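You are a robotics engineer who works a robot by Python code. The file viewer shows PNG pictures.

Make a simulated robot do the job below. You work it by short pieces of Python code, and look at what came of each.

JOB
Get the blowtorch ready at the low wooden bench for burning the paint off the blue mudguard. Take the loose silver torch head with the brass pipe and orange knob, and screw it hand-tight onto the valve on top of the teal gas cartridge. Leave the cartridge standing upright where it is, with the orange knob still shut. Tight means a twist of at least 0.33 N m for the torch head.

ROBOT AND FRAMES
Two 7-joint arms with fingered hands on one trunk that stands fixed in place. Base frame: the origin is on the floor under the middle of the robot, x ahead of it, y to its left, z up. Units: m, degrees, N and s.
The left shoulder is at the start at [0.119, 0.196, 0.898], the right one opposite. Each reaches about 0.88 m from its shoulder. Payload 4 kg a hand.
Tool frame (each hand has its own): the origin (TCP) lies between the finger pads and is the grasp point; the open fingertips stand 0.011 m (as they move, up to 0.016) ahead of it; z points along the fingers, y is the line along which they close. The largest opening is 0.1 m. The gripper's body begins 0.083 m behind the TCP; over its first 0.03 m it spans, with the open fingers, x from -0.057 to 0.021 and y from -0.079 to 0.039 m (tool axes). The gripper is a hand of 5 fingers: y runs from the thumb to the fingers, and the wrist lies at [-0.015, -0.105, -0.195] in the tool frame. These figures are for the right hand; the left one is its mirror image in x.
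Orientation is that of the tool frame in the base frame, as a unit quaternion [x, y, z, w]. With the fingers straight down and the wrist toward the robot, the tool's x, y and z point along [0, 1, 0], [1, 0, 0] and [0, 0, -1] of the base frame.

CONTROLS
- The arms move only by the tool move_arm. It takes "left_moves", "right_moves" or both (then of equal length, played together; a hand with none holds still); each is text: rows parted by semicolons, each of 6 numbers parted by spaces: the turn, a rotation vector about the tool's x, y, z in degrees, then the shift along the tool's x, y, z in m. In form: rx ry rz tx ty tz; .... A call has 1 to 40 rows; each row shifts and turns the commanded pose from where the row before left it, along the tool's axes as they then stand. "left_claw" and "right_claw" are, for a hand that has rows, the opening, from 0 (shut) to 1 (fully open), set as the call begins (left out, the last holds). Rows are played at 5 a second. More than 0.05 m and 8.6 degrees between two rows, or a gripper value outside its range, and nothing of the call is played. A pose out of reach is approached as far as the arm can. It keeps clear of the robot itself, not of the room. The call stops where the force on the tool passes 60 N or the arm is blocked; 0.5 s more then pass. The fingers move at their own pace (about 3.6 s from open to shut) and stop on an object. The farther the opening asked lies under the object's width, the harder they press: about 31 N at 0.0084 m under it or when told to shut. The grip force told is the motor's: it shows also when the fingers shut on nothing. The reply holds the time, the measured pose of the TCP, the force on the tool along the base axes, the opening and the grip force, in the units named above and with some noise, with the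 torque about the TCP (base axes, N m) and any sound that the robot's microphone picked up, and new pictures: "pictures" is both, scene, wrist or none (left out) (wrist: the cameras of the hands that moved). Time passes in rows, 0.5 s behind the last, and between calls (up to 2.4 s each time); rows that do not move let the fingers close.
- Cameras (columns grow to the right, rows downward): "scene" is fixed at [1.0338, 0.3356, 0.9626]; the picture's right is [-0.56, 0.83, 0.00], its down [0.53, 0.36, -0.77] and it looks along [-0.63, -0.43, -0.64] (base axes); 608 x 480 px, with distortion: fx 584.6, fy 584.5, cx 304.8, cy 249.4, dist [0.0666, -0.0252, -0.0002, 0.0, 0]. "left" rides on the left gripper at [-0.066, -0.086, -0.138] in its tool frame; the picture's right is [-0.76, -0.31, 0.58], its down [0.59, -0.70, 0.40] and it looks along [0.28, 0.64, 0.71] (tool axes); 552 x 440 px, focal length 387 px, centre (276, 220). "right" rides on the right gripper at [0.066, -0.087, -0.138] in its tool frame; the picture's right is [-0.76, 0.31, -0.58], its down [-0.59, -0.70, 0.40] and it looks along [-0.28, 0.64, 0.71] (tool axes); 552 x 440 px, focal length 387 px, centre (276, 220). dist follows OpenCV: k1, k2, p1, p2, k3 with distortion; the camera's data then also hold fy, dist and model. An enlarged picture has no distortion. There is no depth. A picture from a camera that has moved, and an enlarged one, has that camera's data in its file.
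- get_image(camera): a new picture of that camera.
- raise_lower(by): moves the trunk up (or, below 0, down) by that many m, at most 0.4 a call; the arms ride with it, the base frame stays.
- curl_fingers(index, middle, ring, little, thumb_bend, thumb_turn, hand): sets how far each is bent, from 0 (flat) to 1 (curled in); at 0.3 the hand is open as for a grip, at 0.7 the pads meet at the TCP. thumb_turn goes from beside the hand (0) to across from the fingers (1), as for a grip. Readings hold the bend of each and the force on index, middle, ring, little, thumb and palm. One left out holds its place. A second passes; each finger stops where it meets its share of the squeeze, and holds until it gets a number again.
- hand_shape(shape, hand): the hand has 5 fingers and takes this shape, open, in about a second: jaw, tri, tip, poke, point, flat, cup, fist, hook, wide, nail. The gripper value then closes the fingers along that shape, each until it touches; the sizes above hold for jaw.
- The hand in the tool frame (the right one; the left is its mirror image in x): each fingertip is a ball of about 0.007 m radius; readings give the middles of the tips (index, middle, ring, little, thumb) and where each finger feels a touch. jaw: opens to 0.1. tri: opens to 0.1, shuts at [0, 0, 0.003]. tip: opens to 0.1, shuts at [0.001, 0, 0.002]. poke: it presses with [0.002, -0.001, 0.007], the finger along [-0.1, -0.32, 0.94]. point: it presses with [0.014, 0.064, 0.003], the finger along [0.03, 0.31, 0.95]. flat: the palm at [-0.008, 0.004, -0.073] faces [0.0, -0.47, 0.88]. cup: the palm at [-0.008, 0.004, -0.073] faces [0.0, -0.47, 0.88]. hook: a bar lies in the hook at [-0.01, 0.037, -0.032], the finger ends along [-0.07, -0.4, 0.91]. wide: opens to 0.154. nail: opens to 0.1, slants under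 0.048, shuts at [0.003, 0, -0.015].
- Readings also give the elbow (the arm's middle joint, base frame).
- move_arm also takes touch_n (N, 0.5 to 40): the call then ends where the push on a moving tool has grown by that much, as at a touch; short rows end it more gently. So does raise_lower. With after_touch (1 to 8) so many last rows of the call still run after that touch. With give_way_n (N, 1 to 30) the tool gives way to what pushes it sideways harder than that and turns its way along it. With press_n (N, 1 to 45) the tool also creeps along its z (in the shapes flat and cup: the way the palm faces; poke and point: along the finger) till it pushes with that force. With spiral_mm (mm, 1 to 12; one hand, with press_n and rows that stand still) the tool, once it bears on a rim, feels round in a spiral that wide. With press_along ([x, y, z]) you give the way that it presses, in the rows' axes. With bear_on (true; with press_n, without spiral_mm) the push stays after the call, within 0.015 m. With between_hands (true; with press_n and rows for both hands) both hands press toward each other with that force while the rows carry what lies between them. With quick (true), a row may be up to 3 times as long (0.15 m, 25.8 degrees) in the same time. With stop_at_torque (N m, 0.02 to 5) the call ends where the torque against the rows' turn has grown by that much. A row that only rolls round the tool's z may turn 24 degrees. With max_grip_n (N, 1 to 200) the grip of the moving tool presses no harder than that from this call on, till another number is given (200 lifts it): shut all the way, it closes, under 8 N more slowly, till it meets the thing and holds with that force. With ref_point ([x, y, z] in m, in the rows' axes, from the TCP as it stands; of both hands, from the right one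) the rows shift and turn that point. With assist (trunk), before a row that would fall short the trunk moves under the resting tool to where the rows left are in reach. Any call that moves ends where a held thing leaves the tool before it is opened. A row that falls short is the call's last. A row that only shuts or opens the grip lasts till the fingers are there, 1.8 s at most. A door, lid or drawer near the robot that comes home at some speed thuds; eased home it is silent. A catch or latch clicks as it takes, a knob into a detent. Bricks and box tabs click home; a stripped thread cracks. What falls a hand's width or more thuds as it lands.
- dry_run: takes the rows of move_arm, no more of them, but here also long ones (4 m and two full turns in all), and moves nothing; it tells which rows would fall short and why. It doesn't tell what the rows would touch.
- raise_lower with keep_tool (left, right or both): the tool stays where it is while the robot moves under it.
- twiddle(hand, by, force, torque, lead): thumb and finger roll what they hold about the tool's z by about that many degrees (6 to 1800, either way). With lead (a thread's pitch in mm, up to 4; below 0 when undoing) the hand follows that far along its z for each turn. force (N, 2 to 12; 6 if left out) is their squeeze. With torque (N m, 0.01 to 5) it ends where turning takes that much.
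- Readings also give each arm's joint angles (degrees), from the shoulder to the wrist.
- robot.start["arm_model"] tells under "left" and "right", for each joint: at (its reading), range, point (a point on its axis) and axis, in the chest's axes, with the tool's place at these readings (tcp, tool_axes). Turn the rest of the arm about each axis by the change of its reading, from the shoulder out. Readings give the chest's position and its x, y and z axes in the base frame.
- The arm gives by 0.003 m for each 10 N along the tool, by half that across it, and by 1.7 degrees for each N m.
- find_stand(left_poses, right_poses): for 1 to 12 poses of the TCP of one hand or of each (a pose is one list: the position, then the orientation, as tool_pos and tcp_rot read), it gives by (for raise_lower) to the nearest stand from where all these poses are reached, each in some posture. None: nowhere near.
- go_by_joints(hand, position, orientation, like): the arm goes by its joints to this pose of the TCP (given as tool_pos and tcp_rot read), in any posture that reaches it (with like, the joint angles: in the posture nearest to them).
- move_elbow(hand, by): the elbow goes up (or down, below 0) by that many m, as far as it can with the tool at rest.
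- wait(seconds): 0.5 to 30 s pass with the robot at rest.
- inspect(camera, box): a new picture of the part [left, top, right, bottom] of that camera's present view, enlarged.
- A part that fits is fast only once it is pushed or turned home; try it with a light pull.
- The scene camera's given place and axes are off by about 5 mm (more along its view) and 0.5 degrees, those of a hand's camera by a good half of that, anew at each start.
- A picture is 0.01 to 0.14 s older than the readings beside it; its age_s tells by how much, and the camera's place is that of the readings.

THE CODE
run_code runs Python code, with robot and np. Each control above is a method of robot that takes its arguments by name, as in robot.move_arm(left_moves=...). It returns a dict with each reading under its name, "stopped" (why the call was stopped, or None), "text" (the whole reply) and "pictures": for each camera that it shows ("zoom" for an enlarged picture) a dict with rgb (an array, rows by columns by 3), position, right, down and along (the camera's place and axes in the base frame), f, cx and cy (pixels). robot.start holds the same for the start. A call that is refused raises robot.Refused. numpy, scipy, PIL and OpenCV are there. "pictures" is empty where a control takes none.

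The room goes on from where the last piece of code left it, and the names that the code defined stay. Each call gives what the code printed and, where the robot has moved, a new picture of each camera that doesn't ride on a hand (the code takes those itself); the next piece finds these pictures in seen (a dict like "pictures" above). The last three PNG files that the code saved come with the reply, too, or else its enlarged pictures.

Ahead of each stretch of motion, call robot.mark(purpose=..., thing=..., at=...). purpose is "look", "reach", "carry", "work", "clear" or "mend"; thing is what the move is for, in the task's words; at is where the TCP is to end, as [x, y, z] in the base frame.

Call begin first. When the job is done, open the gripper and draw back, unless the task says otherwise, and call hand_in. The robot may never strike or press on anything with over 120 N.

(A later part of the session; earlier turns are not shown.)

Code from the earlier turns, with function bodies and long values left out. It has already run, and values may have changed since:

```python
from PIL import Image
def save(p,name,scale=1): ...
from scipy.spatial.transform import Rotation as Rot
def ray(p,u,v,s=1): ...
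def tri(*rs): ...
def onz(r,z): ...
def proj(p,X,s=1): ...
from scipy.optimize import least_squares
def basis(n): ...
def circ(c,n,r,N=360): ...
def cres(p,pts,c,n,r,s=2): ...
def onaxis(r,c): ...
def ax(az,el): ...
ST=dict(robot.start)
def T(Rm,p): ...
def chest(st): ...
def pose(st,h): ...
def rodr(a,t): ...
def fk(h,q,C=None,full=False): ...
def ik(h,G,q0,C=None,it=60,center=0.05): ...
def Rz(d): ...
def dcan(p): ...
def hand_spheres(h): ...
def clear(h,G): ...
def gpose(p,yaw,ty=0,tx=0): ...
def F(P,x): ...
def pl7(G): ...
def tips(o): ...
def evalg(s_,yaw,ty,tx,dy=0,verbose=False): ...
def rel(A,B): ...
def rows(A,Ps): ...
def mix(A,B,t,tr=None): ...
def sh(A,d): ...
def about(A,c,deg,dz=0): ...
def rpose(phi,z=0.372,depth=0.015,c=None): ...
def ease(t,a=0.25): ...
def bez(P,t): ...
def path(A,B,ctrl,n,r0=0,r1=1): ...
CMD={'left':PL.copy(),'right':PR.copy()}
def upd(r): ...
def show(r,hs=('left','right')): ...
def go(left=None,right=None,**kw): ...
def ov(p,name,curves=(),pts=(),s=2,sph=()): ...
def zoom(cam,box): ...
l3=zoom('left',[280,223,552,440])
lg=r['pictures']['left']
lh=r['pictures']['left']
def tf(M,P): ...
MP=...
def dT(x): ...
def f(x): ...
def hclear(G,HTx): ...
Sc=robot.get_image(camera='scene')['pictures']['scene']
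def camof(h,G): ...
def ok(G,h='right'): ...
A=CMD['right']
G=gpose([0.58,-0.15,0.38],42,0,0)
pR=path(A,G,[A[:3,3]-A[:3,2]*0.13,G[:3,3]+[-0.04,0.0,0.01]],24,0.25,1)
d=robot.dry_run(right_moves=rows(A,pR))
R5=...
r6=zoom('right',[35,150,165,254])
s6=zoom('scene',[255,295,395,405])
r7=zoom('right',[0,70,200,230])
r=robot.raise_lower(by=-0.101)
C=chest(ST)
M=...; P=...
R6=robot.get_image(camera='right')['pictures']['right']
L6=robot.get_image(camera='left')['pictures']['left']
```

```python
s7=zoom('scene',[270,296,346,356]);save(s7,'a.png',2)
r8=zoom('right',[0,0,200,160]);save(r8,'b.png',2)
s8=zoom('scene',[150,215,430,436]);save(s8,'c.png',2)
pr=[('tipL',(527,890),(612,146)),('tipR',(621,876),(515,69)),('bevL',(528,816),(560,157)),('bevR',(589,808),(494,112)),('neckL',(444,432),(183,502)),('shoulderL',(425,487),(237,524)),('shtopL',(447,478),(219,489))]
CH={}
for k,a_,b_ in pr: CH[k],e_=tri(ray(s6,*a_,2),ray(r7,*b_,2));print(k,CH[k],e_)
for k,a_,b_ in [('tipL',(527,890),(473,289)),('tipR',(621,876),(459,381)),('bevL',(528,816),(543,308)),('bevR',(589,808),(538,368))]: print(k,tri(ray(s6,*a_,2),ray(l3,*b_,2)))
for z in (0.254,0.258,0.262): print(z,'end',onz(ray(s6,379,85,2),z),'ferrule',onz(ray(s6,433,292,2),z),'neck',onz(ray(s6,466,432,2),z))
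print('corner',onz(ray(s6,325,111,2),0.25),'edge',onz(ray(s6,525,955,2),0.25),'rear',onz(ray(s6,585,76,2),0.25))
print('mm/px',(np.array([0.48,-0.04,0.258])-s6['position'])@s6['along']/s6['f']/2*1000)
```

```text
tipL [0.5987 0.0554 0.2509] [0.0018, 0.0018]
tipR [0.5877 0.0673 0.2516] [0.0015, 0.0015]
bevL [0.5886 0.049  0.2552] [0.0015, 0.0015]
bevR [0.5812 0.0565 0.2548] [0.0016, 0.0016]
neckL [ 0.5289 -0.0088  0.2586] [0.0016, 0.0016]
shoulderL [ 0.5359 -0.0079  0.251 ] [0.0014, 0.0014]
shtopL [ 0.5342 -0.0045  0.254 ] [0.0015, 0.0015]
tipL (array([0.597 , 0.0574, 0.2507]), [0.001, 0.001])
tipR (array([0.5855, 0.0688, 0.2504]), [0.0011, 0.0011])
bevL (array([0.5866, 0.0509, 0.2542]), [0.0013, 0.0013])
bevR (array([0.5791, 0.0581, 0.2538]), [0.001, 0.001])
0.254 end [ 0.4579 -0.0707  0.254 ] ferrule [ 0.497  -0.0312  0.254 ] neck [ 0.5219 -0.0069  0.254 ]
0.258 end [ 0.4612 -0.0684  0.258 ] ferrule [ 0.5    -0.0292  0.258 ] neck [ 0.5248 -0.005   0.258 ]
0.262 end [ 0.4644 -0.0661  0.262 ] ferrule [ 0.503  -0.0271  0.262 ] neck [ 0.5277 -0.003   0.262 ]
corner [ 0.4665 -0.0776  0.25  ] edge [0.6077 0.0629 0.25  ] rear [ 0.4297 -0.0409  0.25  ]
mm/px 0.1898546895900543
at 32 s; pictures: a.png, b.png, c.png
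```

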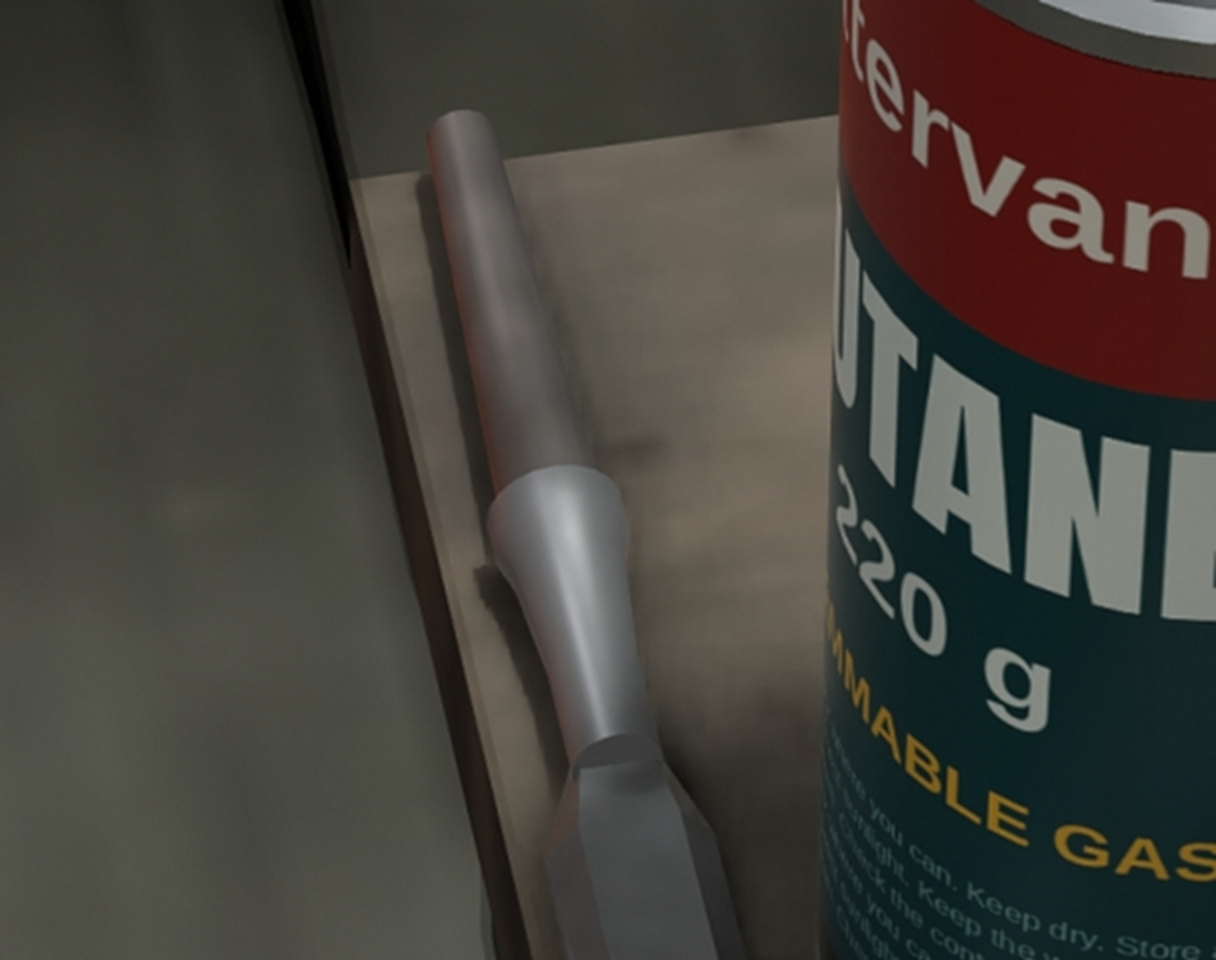

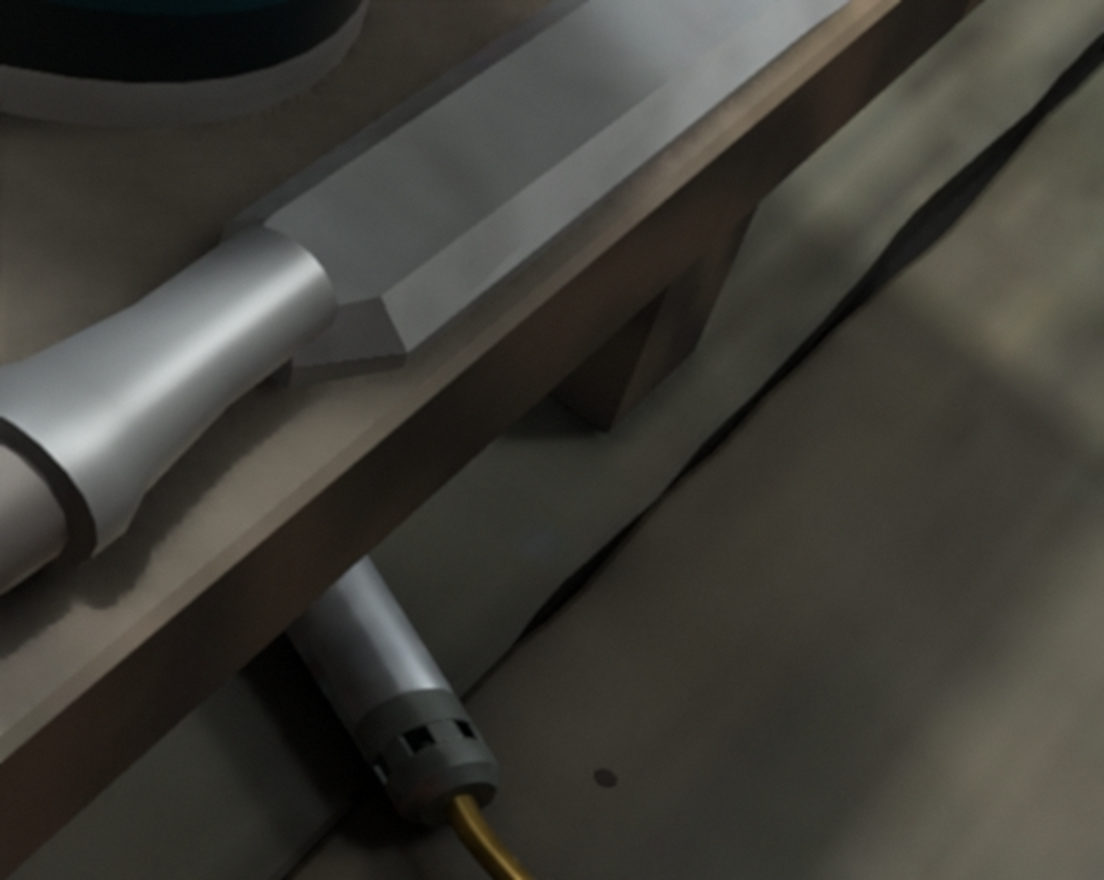

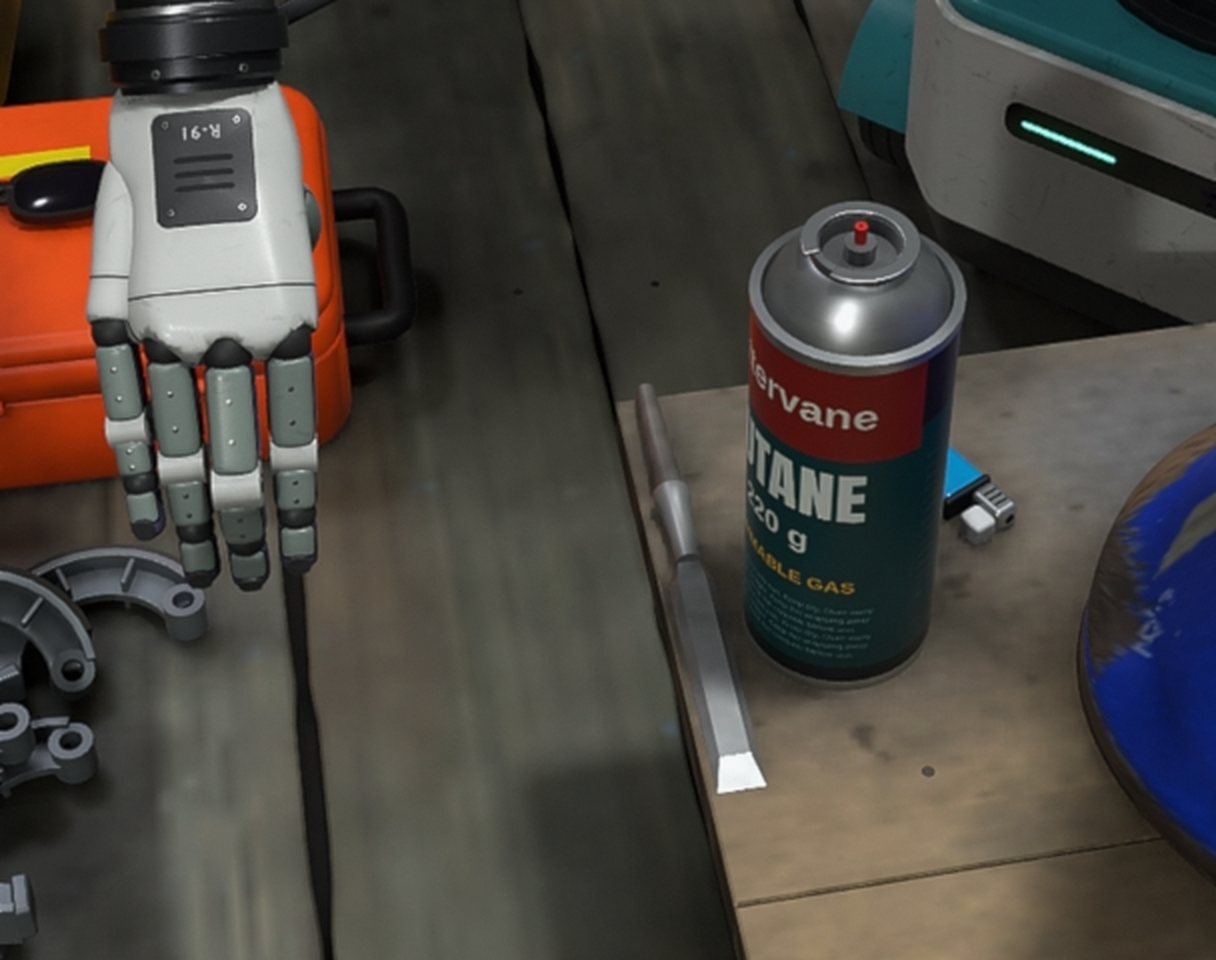

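```python
a_=lg['rgb'][220:420,90:390].astype(float).mean(2);b_=lh['rgb'][220:420,90:390].astype(float).mean(2)
Image.fromarray(np.dstack([a_,b_,b_]).astype(np.uint8)).resize((1200,800),Image.BICUBIC).save('a.png')
r9=zoom('right',[35,90,195,225]);save(r9,'b.png',2)
print('leg',[onz(ray(r8,*q,2),0) for q in [(608,430),(553,395),(697,345)]])
print('toolbox',[onz(ray(Sc,*q,2),z) for q,z in [((458,635),0.01),((125,670),0.0),((490,580),0.07),((485,520),0.07),((455,565),0.11),((440,470),0.11),((395,715),0),((342,785),0),((312,868),0)]])
print('base',[onz(ray(Sc,*q,2),z) for q,z in [((695,500),0.05),((730,525),0.06),((860,580),0.06)]])
for k,a_,b_ in [('knob',(246,476),(297,414)),('bend',(190,430),(232,358)),('root',(132,372),(168,293))]: print(k,tri(ray(R5,*a_,2),ray(R6,*b_,2)),onz(ray(R6,*b_,2),0.013))
```

```text
leg [array([0.6785, 0.2037, 0.    ]), array([0.6678, 0.2123, 0.    ]), array([0.7086, 0.234 , 0.    ])]
toolbox [array([ 0.3809, -0.316 ,  0.01  ]), array([ 0.6152, -0.587 ,  0.    ]), array([ 0.3385, -0.2995,  0.07  ]), array([ 0.2629, -0.3679,  0.07  ]), array([ 0.3726, -0.3164,  0.11  ]), array([ 0.2573, -0.4366,  0.11  ]), array([ 0.4993, -0.3029,  0.    ]), array([ 0.5942, -0.2859,  0.    ]), array([ 0.6764, -0.243 ,  0.    ])]
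base [array([ 0.0724, -0.1961,  0.05  ]), array([ 0.099 , -0.1326,  0.06  ]), array([0.0986, 0.0326, 0.06  ])]
knob (array([0.6668, 0.0079, 0.0148]), [0.0002, 0.0002]) [0.6678 0.0085 0.013 ]
bend (array([0.6391, 0.0459, 0.0163]), [0.0002, 0.0002]) [0.6404 0.0477 0.013 ]
root (array([0.6183, 0.0969, 0.0043]), [0.0009, 0.0009]) [0.6159 0.091  0.013 ]
at 32 s; pictures: a.png, b.png
```

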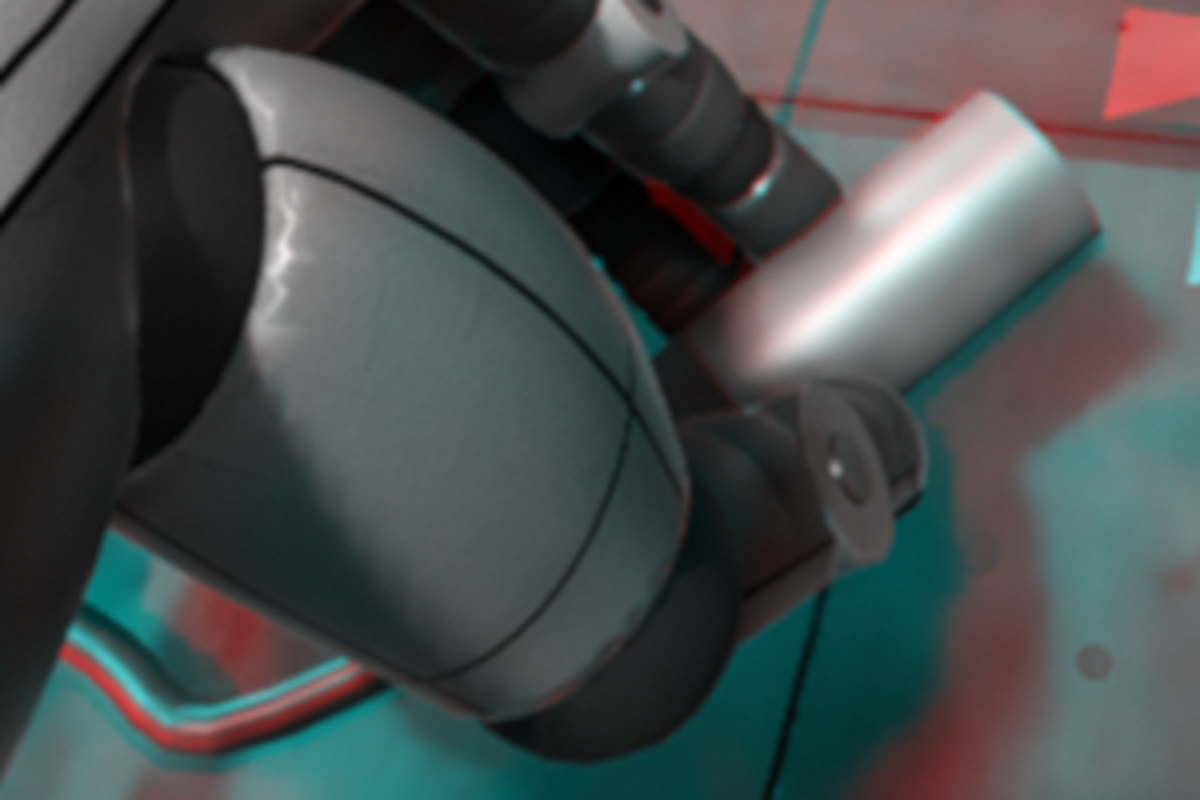

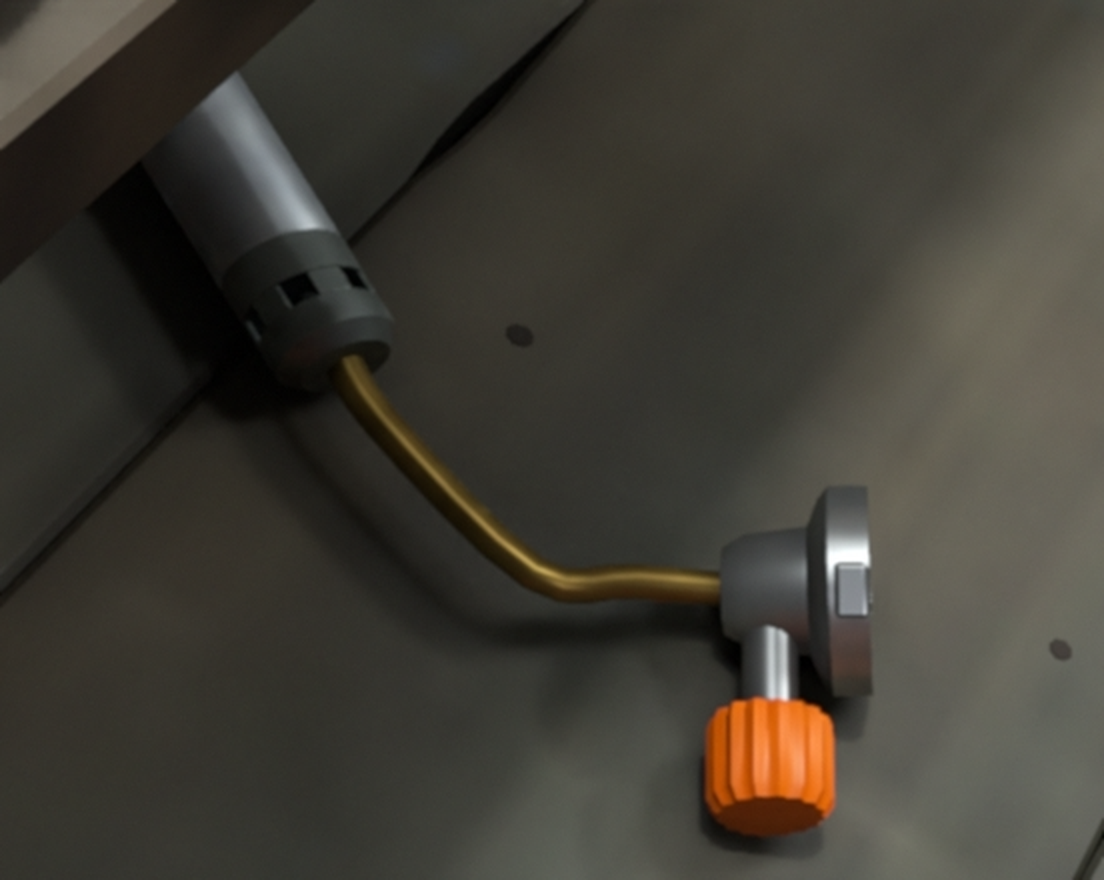

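```python
obs=[(r9,'knob',(771,765)),(r9,'bend',(560,583)),(r9,'root',(347,368)),(r9,'hole',(868,592)),(r6,'knob',(746,748)),(r6,'bend',(505,550)),(r6,'root',(266,312)),(r6,'hole',(862,545))]
def hyaw(az,el,roll,p):
    z=ax(np.radians(az),np.radians(el));x=np.cross(z,[0,0,1.]);x/=np.linalg.norm(x);return T(np.c_[x,np.cross(z,x),z]@Rz(roll),p)
Hg=hyaw(160,-15,0,[0.69,0.04,0.02])
def f(x):
    Hh=Hg@dT(x);c=Hh[:3,3];n=Hh[:3,2]
    return np.r_[np.concatenate([proj(p,tf(Hh,MP[k]),2)[0]-q for p,k,q in obs]),2*cres(r9,[(866,487),(872,693),(867,540),(868,640)],c,n,0.0194),2*cres(r6,[(860,424),(866,660),(853,480),(853,600)],c,n,0.0194),proj(r9,c+n*0.026,2)[0]-[722,587],3000*(circ(c+n*0.007,n,0.0194)[:,2].min()),3000*(tf(Hh,MP['tip'])[0,2]-0.011)]
s=least_squares(f,np.zeros(6));HF=Hg@dT(s.x);print(HF,s.fun.round(1))
for k in MP: print(k,tf(HF,MP[k])[0])
SH=np.array([0.160,-0.1957,0.7943]);WT=np.array([-0.015,-0.105,-0.195])
def dedge(p): p=np.atleast_2d(p);return ((p[:,0]-0.4675)-(p[:,1]+0.0776))*0.7071
def dbench(p):
    p=np.atleast_2d(p);a=dedge(p);b=-((p[:,0]-0.4675)+(p[:,1]+0.0776))*0.7071;c=np.abs(p[:,2]-0.2375)-0.0125
    Q=np.c_[a,b,c];return np.linalg.norm(np.maximum(Q,0),axis=1)+np.minimum(Q.max(1),0)
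def bclear(G,h='right'): return min((round(float(dbench(tf(G,p))[0]-r_),3),n) for n,p,r_ in hand_spheres(h))
def rakepose(tipT,dT_,X,marg=0.004,x0=None,want=(0,0,-1.)):
    def mk(x):
        Rm=Rot.from_rotvec(x).as_matrix();return T(Rm,X-Rm@tipT)
    def f(x):
        G=mk(x);w=tf(G,WT)[0];cl=[min(0,dbench(tf(G,p))[0]-r_-marg) for n,p,r_ in hand_spheres('right')]
        return np.r_[np.array(cl)*100,100*max(0,np.linalg.norm(w-SH)-0.657),0.3*(G[:3,:3]@dT_-want)]
    if x0 is None:
        z=ax(np.radians(54),0);x=np.array([0,0,-1.]);x0=Rot.from_matrix(np.c_[x,np.cross(z,x),z]).as_rotvec()
    return mk(least_squares(f,x0).x)
bend=tf(HF,MP['bend'])[0];X=np.r_[bend[:2]+0.011*ax(np.radians(54),0)[:2],bend[2]-0.008]
for ty,ga in ((8,10),(12,15),(15,20),(20,20)):
    d_=np.array([np.cos(np.radians(ty))*np.cos(np.radians(ga)),np.cos(np.radians(ty))*np.sin(np.radians(ga)),np.sin(np.radians(ty))]);tipT=np.array([0,0.002,0.003])+0.151*d_
    G=rakepose(tipT,d_,X);w=tf(G,WT)[0]
    print(ty,ga,round(np.linalg.norm(tipT-WT),3),'wrist',w,round(np.linalg.norm(w-SH),4),bclear(G),'rod',G[:3,:3]@d_,'y',G[:3,1],robot.dry_run(right_moves=rows(CMD['right'],[sh(G,[0,-0.05,0.08]),G]))['text'].split('\n')[0])
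```

```text
[[ 0.2171  0.4208 -0.8808  0.6928]
 [ 0.9603  0.0698  0.27    0.0373]
 [ 0.1751 -0.9045 -0.389   0.0214]
 [ 0.      0.      0.      1.    ]] [-5.1  2.6 -7.8 -0.4 -2.5  0.1 -0.8 -2.1 -1.2  2.9 -2.8 -1.3  2.   0.7  3.2 -2.9 -2.6 -3.2  2.5  3.9 -3.5 -4.4 -1.1 -7.8 -1.2  2.8  2.5 -0.8]
hole [0.6928 0.0373 0.0214]
lA0 [0.6979 0.0299 0.0032]
lA1 [0.6935 0.0311 0.0016]
lB0 [0.6994 0.0557 0.0176]
lB1 [0.6954 0.0572 0.0156]
knob [0.667  0.0075 0.0128]
bend [0.6401 0.0479 0.0112]
tip [0.5989 0.1556 0.0107]
root [0.6163 0.0927 0.0099]
8 10 0.303 wrist [ 0.5262 -0.0906  0.2394] 0.6731 (-0.003, 'palm2') rod [-0.1178 -0.0568 -0.9914] y [-0.3686  0.9116 -0.1819] right hand would fall short: row 2 (row 2: the arm is stretched; short by 0.011 m and 0.0 degrees; no clear posture reaches the last pose from here; with assist the robot looks for a place from which the rows are in reach)
12 15 0.314 wrist [ 0.5461 -0.0649  0.2746] 0.6605 (0.003, 'wrist') rod [-0.3553  0.1557 -0.9217] y [-0.0237  0.995  -0.0975] every row is in reach
15 20 0.322 wrist [ 0.5054 -0.1152  0.2365] 0.661 (0.002, 'palm') rod [ 0.0315  0.0837 -0.996 ] y [-0.4025  0.8744 -0.2709] every row is in reach
20 20 0.329 wrist [ 0.4933 -0.1249  0.2313] 0.6581 (0.003, 'palm') rod [ 0.0993  0.1465 -0.9842] y [-0.389   0.8912 -0.2332] every row is in reach
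at 32 s; pictures: scene
```

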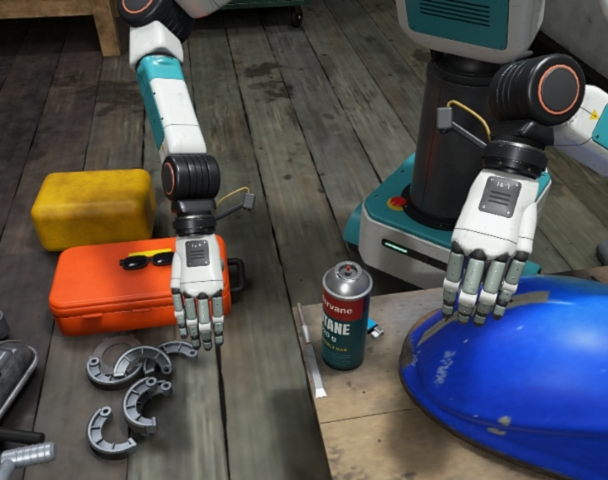

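```python
def rodframe(ty,ga):
    ty,ga=np.radians([ty,ga]);d=np.array([np.cos(ty)*np.cos(ga),np.cos(ty)*np.sin(ga),np.sin(ty)]);n=np.array([-np.sin(ga),np.cos(ga),0]);return np.c_[d,n,np.cross(d,n)]
Dw=ax(np.radians(45),0);Nw=ax(np.radians(-45),0);CE=np.array([0.4612,-0.0684,0.2578])
RF=rodframe(14,22);Rm=np.c_[Dw,Nw,[0,0,-1.]]@RF.T
pin=np.array([0,0.003,0.003]);GC=T(Rm,CE+0.034*Dw+0.007*Nw-Rm@pin);print(GC,clear('right',GC),bclear(GC))
A=CMD['right'];B=sh(GC,[0,0,0.022])
pR=path(A,B,[A[:3,3]+[-0.02,0.02,0.07],B[:3,3]+[0.01,-0.01,0.07]],18,0,0.9)
print(max(np.linalg.norm(rel(a_,b_)[:3]) for a_,b_ in zip([A]+pR[:-1],pR)))
for g in pR[1::2]: print(g[:3,3],clear('right',g),bclear(g),(dbench(tf(g,ST['right_fingertips'])).min()-0.007).round(3))
d=robot.dry_run(right_moves=rows(A,pR+[GC]));print(d['text'])
if 'every row' in d['text']:
    robot.mark(purpose='mend',thing='chisel, to rake the dropped torch head into reach',at=[float(x) for x in GC[:3,3]])
    r=go(right=pR,right_claw=0.34,max_grip_n=20,pictures='wrist');show(r,('right',));save(r['pictures']['right'],'a.png',2)
    Pn=pose(ST,'right');sp=[(p,0.007) for p in tf(Pn,ST['right_fingertips'])]
    cu=[np.array([CE,CE+0.185*Dw]),np.array([[0.4665,-0.0776,0.25]-0.05*Nw,[0.4665,-0.0776,0.25],[0.6077,0.0629,0.25]])]
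    s9=zoom('scene',[255,270,355,349]);ov(s9,'b.png',cu,sph=sp)
    r10=zoom('right',[150,200,400,400]);ov(r10,'c.png',cu,sph=sp)
```

```text
[[ 0.3713  0.9126  0.1711  0.4869]
 [ 0.901  -0.3986  0.1711 -0.0486]
 [ 0.2243  0.0906 -0.9703  0.2604]
 [ 0.      0.      0.      1.    ]] ((0.059, 'cam'), (0.133, 'cam')) (0.039, 'thumbm')
5.435639480085786
[ 0.5783 -0.1475  0.2863] ((0.154, 'palm2'), (0.299, 'palm2')) (0.132, 'thumbm') 0.122
[ 0.5705 -0.1393  0.3037] ((0.147, 'palm2'), (0.294, 'cam')) (0.129, 'thumbm') 0.111
[ 0.5558 -0.1235  0.3223] ((0.131, 'palm2'), (0.275, 'cam')) (0.124, 'thumbm') 0.093
[ 0.5387 -0.105   0.3321] ((0.112, 'palm2'), (0.251, 'cam')) (0.118, 'thumbm') 0.078
[ 0.5213 -0.0859  0.3327] ((0.094, 'palm2'), (0.224, 'cam')) (0.112, 'thumbm') 0.068
[ 0.5056 -0.0687  0.324 ] ((0.078, 'thumbb'), (0.196, 'cam')) (0.102, 'thumbm') 0.059
[ 0.4935 -0.0555  0.3063] ((0.067, 'thumbb'), (0.167, 'cam')) (0.085, 'thumbm') 0.041
[ 0.4881 -0.0498  0.2891] ((0.062, 'cam'), (0.151, 'cam')) (0.068, 'thumbm') 0.024
[ 0.4869 -0.0486  0.2824] ((0.061, 'cam'), (0.146, 'cam')) (0.061, 'thumbm') 0.018
every row is in reach
right fingertips at the last pose, as now bent (base frame): [[0.539, -0.066, 0.267], [0.535, -0.081, 0.26], [0.528, -0.097, 0.26], [0.515, -0.113, 0.276], [0.434, -0.026, 0.252]]
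t 36.0 stopped None
  time: 36.0
  right_tool_pos: [0.4865, -0.0495, 0.2833]
  right_tcp_rot: [0.827, 0.549, 0.119, -0.024]
  right_force: [0.1, 0.2, 0.1]
  right_torque: [-0.02, 0.01, -0.04]
  right_opening: 0.0354
  right_grip_force: 0.1
  right_shape: jaw
  right_bend: [0.57, 0.57, 0.56, 0.58, 0.56, 1.0]
  right_finger forces: [0.0, 0.0, 0.1, 0.0, 0.0, 0.0]
  right_fingertips: [[0.0058, 0.0238, 0.0036], [-0.0109, 0.0237, 0.0038], [-0.0267, 0.0244, 0.0011], [-0.0417, 0.0246, -0.0116], [-0.0003, -0.0247, 0.0029]]
  right_joint angles: [38.4, 30.2, -67.0, 113.9, -22.5, -80.7, 99.7]
  right_elbow: [0.225, -0.3451, 0.4913]
  right joints allow a turn about the tool's z of: [90.0, -360.0]
  trunk travel left (down, up): [0.0, 0.747]
  chest position: [0.1427, 0.0006, 0.8032]
  chest axes: [[0.8809, -0.0001, -0.4733], [0.0001, 1.0, -0.0001], [0.4733, 0.0, 0.8809]]
at 36 s; pictures: scene, a.png, b.png, c.png
```

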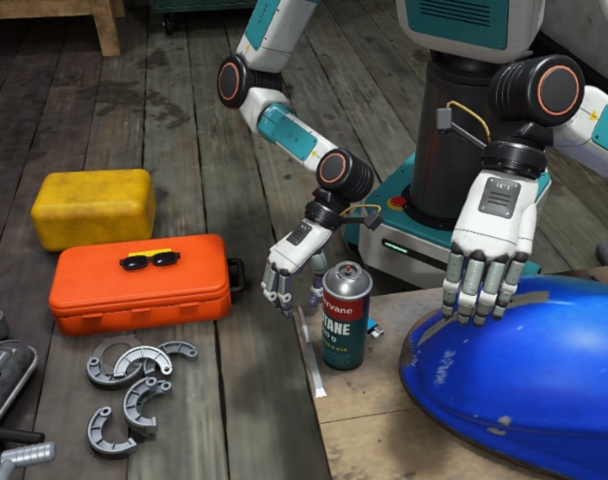

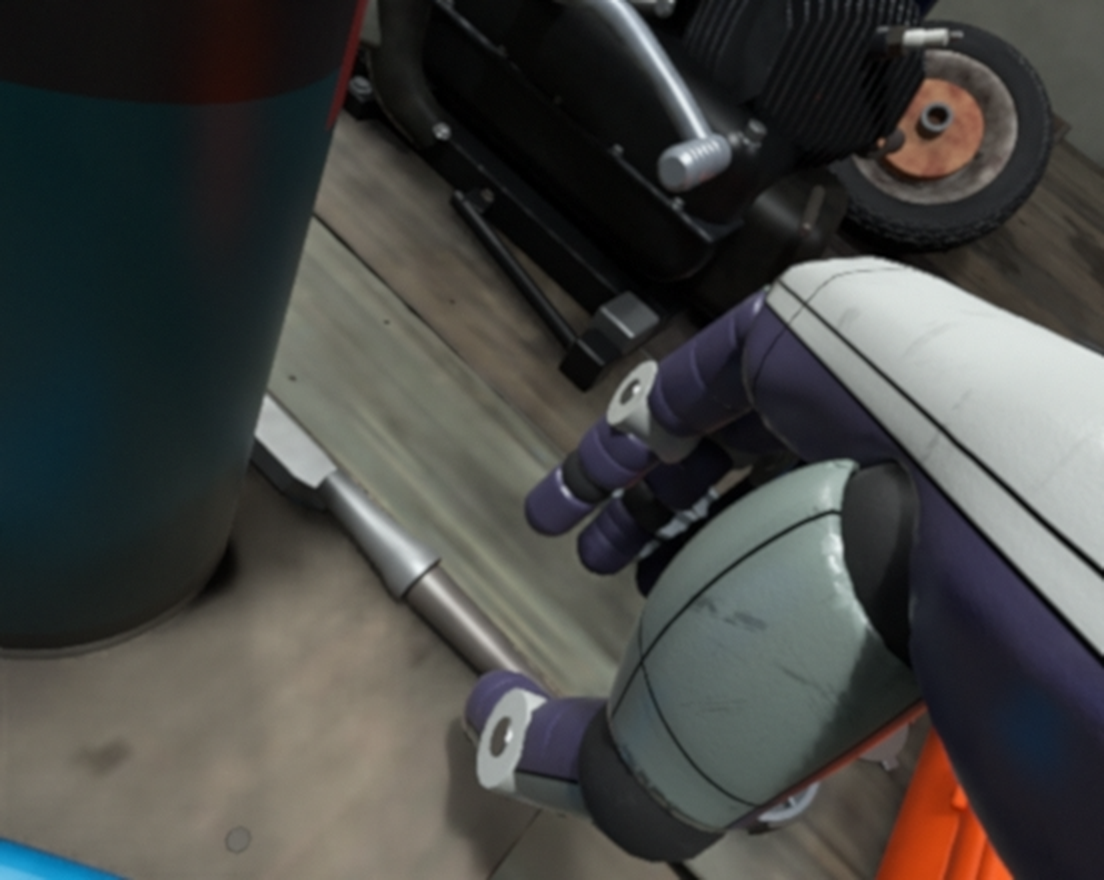

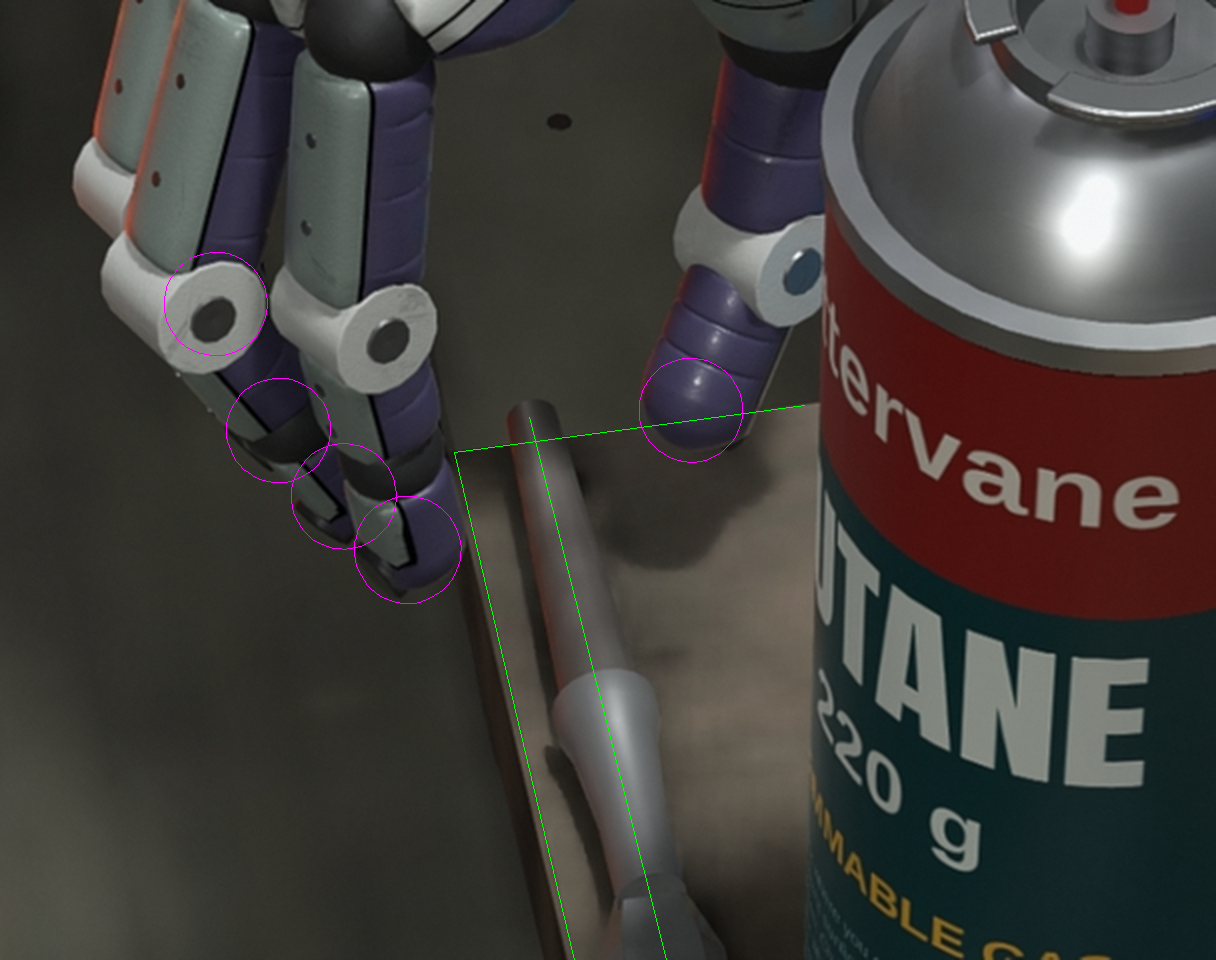

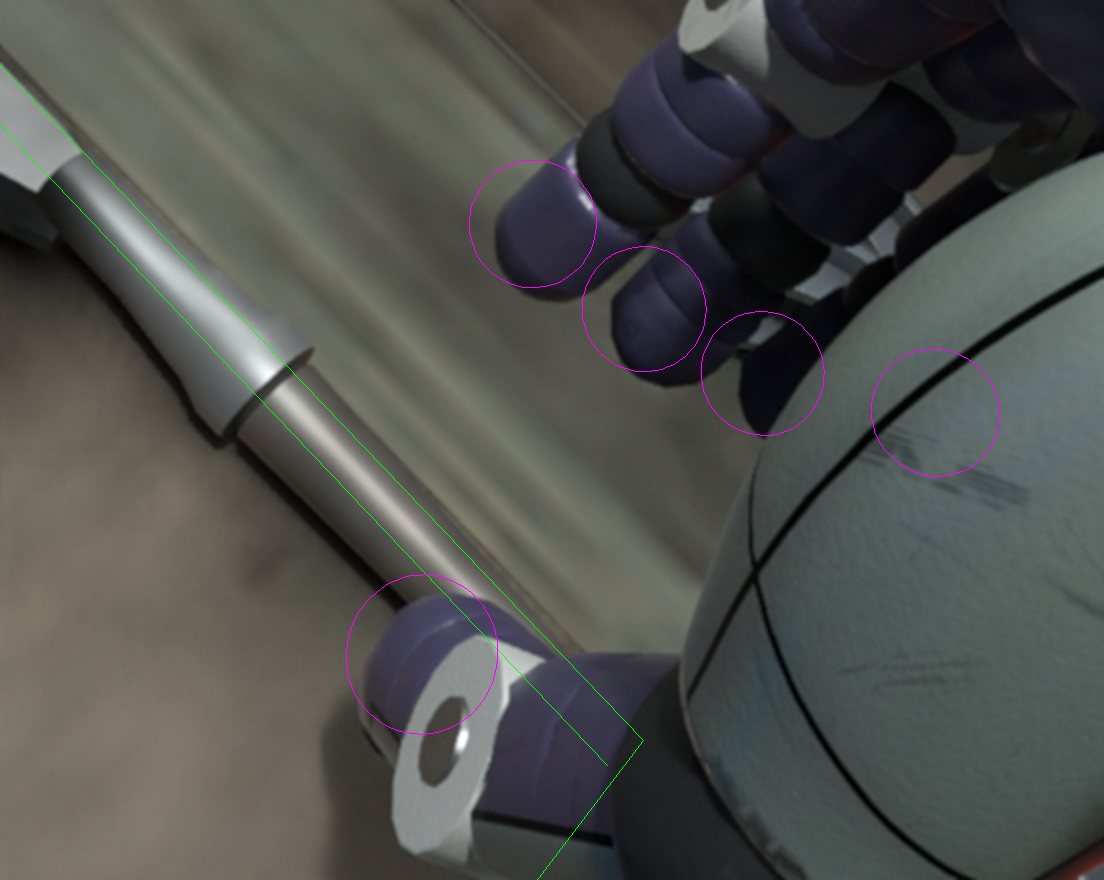

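```python
dep=(tf(Pn,ST['right_fingertips'])[0]-r10['position'])@r10['along'];OFF={'right':-np.array([23,15])/2/r10['f']*dep}
dep=(Pn[:3,3]-s9['position'])@s9['along'];OFF['scene']=-np.array([3,-10])/2/s9['f']*dep;print(OFF)
def cor(p,c):
    q=dict(p);q['position']=p['position']+OFF[c][0]*p['right']+OFF[c][1]*p['down'];return q
fer,e_=tri(ray(cor(r10,'right'),268,397,2),ray(cor(s9,'scene'),604,703,2));print('ferrule',fer,e_,(fer-CE)@np.c_[Dw,Nw,[0,0,1]])
nk,e_=tri(ray(cor(r10,'right'),60,173,2),ray(cor(s9,'scene'),651,898,2));print('neck top',nk,e_,(nk-CE)@np.c_[Dw,Nw,[0,0,1]])
print('edge',dedge(onz(ray(cor(r10,'right'),580,650,2),0.25)),dedge(onz(ray(cor(s9,'scene'),455,453,2),0.25)),dedge(fer))
```

```text
{'right': array([-0.0025, -0.0017]), 'scene': array([-0.0004,  0.0013])}
ferrule [ 0.5014 -0.0286  0.258 ] [0.0003, 0.0003] [0.0566 0.0003 0.0002]
neck top [ 0.5265 -0.0039  0.2587] [0.0005, 0.0005] [0.0917 0.0005 0.0009]
edge [0.0007] [-0.] [-0.0107]
at 36 s; pictures: none, as the robot has not moved
```

```python
GC[:3,3]+=0.0015*Dw+0.0005*Nw
A=CMD['right'];B=sh(GC,[0,0,0.004])
r=go(right=[mix(A,B,t) for t in (0.25,0.5,0.75,1)]+[sh(B,[0,0,-0.0012*k]) for k in range(1,6)],touch_n=2.5);show(r,('right',))
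Pn=pose(ST,'right');print(tf(Pn,ST['right_fingertips']),dedge(tf(Pn,ST['right_fingertips'])))
s9=zoom('scene',[255,280,355,359]);save(s9,'b.png',2)
r10=zoom('right',[150,200,400,400]);save(r10,'c.png',2)
```

```text
t 37.7 stopped stopped in row 6 (right hand): the force on the tool changed by as much as was asked; the commanded pose now lies on the row's line, as far along as the tool got
  time: 37.7
  right_tool_pos: [0.4884, -0.0501, 0.2651]
  right_tcp_rot: [0.827, 0.549, 0.119, -0.024]
  right_force: [-1.3, -0.2, 1.0]
  right_torque: [-0.02, 0.03, 0.03]
  right_opening: 0.0356
  right_grip_force: 0.1
  right_shape: jaw
  right_bend: [0.57, 0.57, 0.56, 0.58, 0.55, 1.0]
  right_finger forces: [0.1, 0.1, 0.1, 0.1, 1.5, 0.0]
  right_fingertips: [[0.0058, 0.0238, 0.0036], [-0.0109, 0.0237, 0.0038], [-0.0267, 0.0244, 0.0011], [-0.0417, 0.0246, -0.0116], [-0.0003, -0.0247, 0.0029]]
  right_touch: [-, -, -, -, [-0.0053, -0.026, 0.0112]]
  right_joint angles: [38.5, 29.7, -67.9, 110.5, -23.3, -78.4, 101.6]
  right_elbow: [0.2284, -0.3412, 0.4897]
  right joints allow a turn about the tool's z of: [110.0, -350.0]
  trunk travel left (down, up): [0.0, 0.746]
  chest position: [0.1426, 0.0006, 0.8033]
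  chest axes: [[0.8811, -0.0001, -0.473], [0.0001, 1.0, -0.0001], [0.473, 0.0, 0.8811]]
  stopped in row 6 (right hand): the force on the tool changed by as much as was asked; the commanded pose now lies on the row's line, as far along as the tool got
[[ 0.5129 -0.0537  0.2651]
 [ 0.5067 -0.0687  0.2611]
 [ 0.501  -0.0837  0.2603]
 [ 0.4935 -0.0994  0.2693]
 [ 0.4662 -0.0401  0.26  ]] [ 0.0152  0.0214  0.028   0.0338 -0.0274]
at 38 s; pictures: scene, b.png, c.png
```

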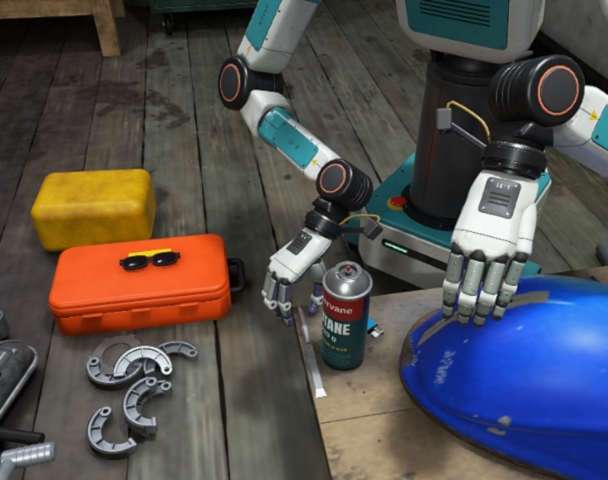

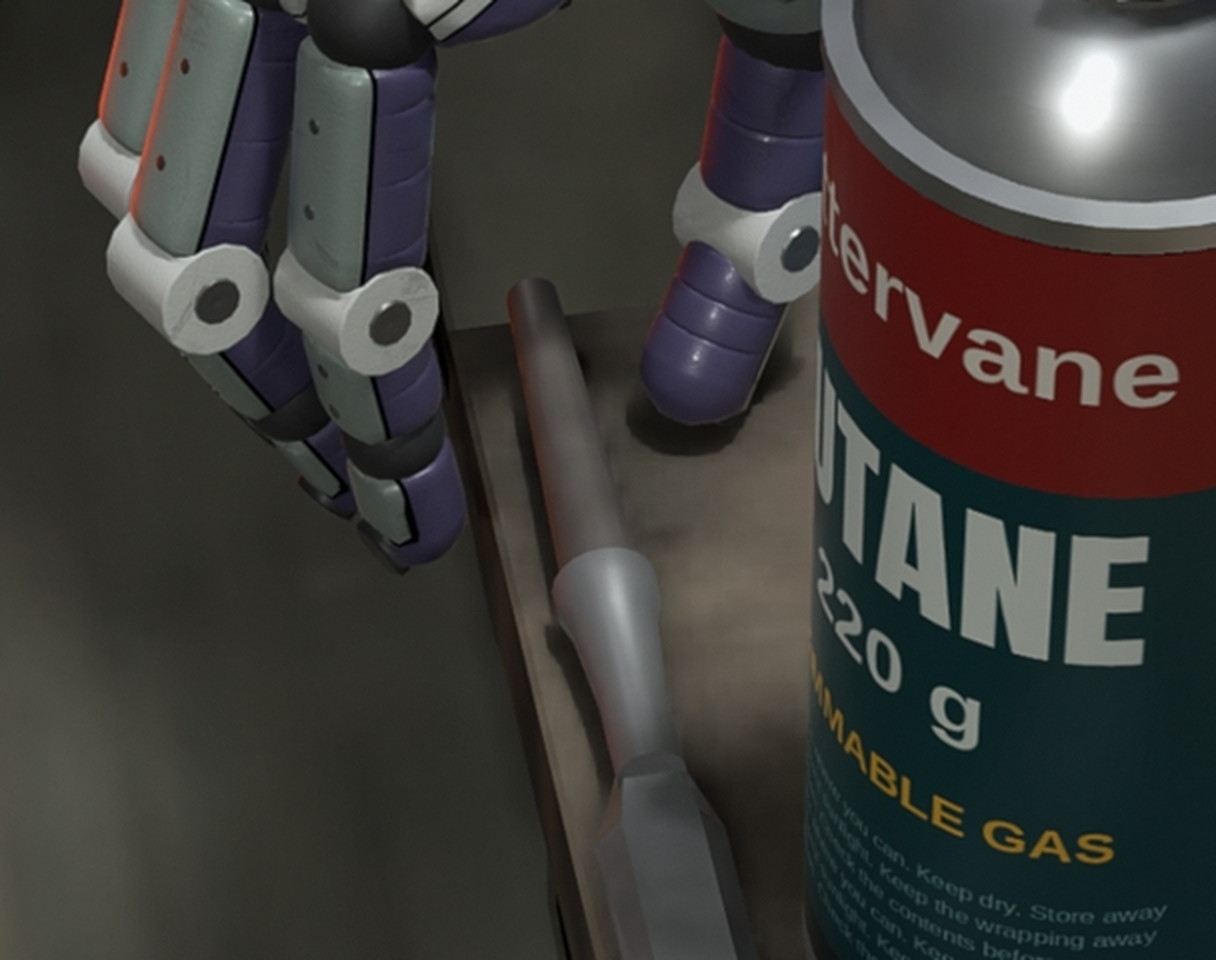

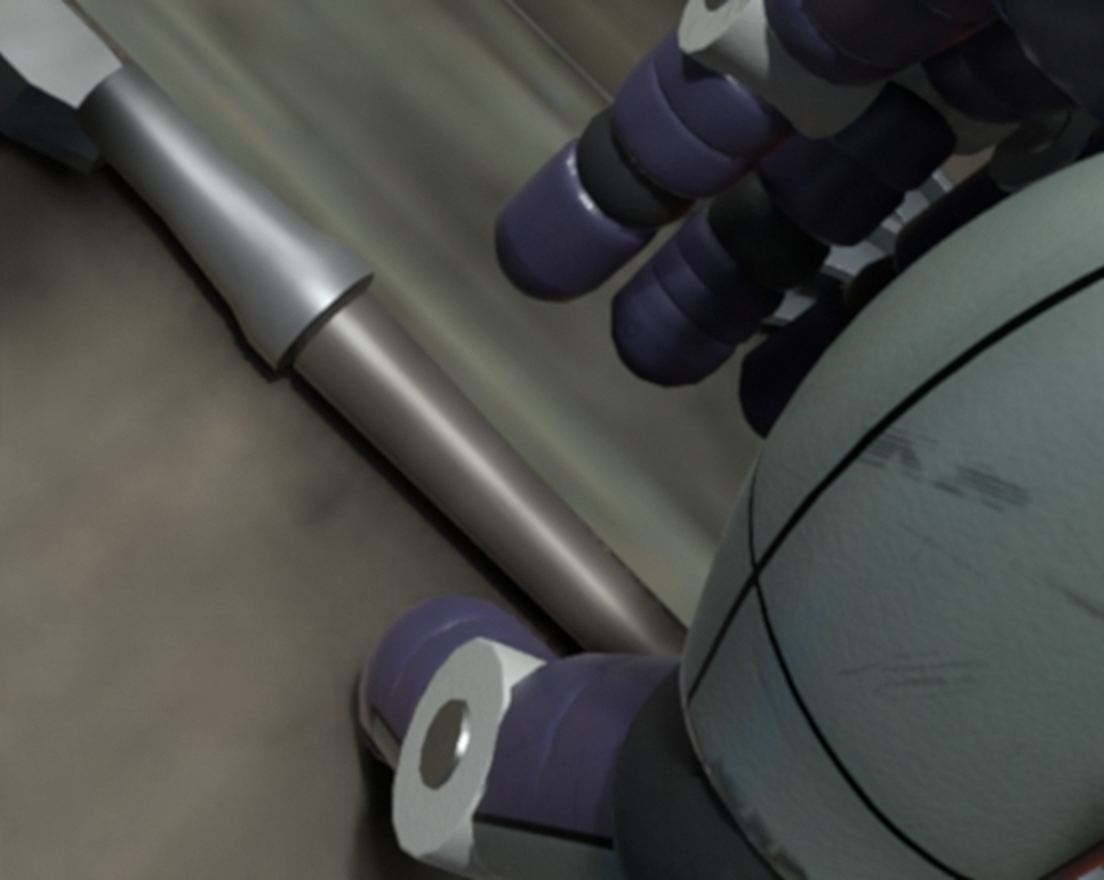

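```python
D2=ax(np.radians(49),0);N2=ax(np.radians(-41),0)
Rw=np.c_[D2,N2,[0,0,-1.]]@Rot.from_euler('x',17,degrees=True).as_matrix();Rm=Rw@RF.T
pw=CE+0.0355*Dw+0.0112*Nw;pw[2]=0.2582
GC=T(Rm,pw-Rm@pin);TP=np.array([[0.006,0.0184,0.0035],[-0.011,0.0106,0.004],[-0.027,0.0035,-0.001],[0,-0.0096,0.003]])
print(tf(GC,TP),dedge(tf(GC,TP)),tf(GC,ST['right_fingertips']),dedge(tf(GC,ST['right_fingertips'])),clear('right',GC))
A=CMD['right'];pR=path(A,GC,[(A[:3,3]+GC[:3,3])/2+[0,0,0.002]],6)
r=go(right=pR+[GC]);show(r,('right',))
Pn=pose(ST,'right');print('err',Pn[:3,3]-GC[:3,3])
```

```text
[[ 0.5107 -0.0508  0.2568]
 [ 0.4972 -0.0629  0.2523]
 [ 0.4849 -0.0764  0.2531]
 [ 0.4825 -0.0471  0.2605]] [ 0.0116  0.0106  0.0115 -0.0109] [[ 0.5156 -0.0527  0.2557]
 [ 0.5094 -0.0671  0.2501]
 [ 0.5043 -0.0821  0.2474]
 [ 0.4997 -0.0999  0.2543]
 [ 0.4684 -0.0425  0.2633]] [ 0.0164  0.0222  0.0292  0.0385 -0.0242] ((0.051, 'cam'), (0.169, 'thumbm'))
t 39.3 stopped None
  time: 39.3
  right_tool_pos: [0.4898, -0.0505, 0.2619]
  right_tcp_rot: [0.808, 0.558, 0.081, -0.17]
  right_force: [0.3, -0.2, 0.0]
  right_torque: [-0.02, 0.02, 0.0]
  right_opening: 0.0355
  right_grip_force: 0.1
  right_shape: jaw
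  right_bend: [0.57, 0.57, 0.56, 0.58, 0.56, 1.0]
  right_finger forces: [0.1, 0.0, 0.0, 0.0, 0.0, 0.1]
  right_fingertips: [[0.0058, 0.0238, 0.0036], [-0.0109, 0.0237, 0.0038], [-0.0267, 0.0244, 0.0011], [-0.0417, 0.0246, -0.0116], [-0.0003, -0.0247, 0.0029]]
  right_joint angles: [41.4, 35.3, -62.5, 111.0, 1.2, -66.7, 96.0]
  right_elbow: [0.2404, -0.3707, 0.5102]
  right joints allow a turn about the tool's z of: [80.0, -350.0]
  trunk travel left (down, up): [0.0, 0.746]
  chest position: [0.1427, 0.0006, 0.8033]
  chest axes: [[0.881, -0.0001, -0.473], [0.0001, 1.0, -0.0001], [0.473, 0.0, 0.881]]
err [-0.0018  0.0008  0.0004]
at 39 s; pictures: scene
```

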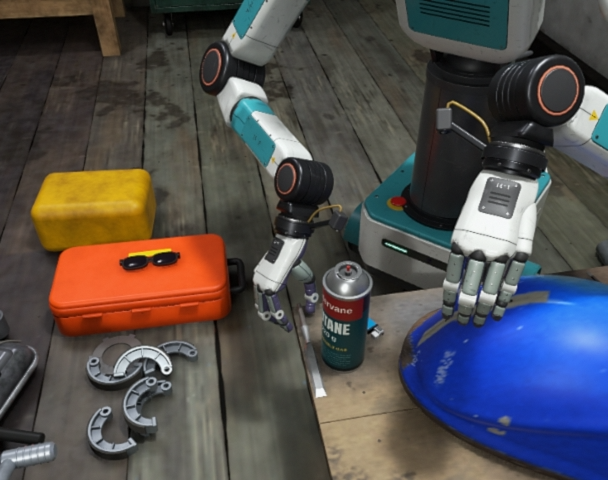

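```python
def brief(r,h='right'):
    print('t',r['time'],r['stopped'],[ln for ln in r['text'].split('\n') if ln.startswith('heard')])
    for k in ('tool_pos','force','mean force','torque','bend','finger forces','fingertips','touch'):
        if h+'_'+k in r: print('  ',k,r[h+'_'+k])
r=robot.curl_fingers(hand='right',index=0.61,middle=0.672,ring=0.72,thumb_bend=0.675);upd(r);brief(r)
s9=zoom('scene',[245,280,395,399]);save(s9,'b.png',2)
r10=zoom('right',[150,200,400,400]);save(r10,'c.png',2)
```

```text
t 40.4 None []
   tool_pos [0.4897, -0.0503, 0.2619]
   force [-0.6, 0.6, -0.1]
   mean force [-0.12, 0.09, 0.01]
   torque [0.0, 0.0, 0.04]
   bend [0.62, 0.67, 0.71, 0.58, 0.67, 1.0]
   finger forces [0.0, 0.1, 0.0, 0.0, 0.1, 0.0]
   fingertips [[0.0057, 0.018, 0.0042], [-0.0113, 0.0113, 0.004], [-0.0273, 0.0044, -0.002], [-0.0417, 0.0246, -0.0116], [0.0019, -0.0124, 0.0037]]
at 40 s; pictures: scene, b.png, c.png
```

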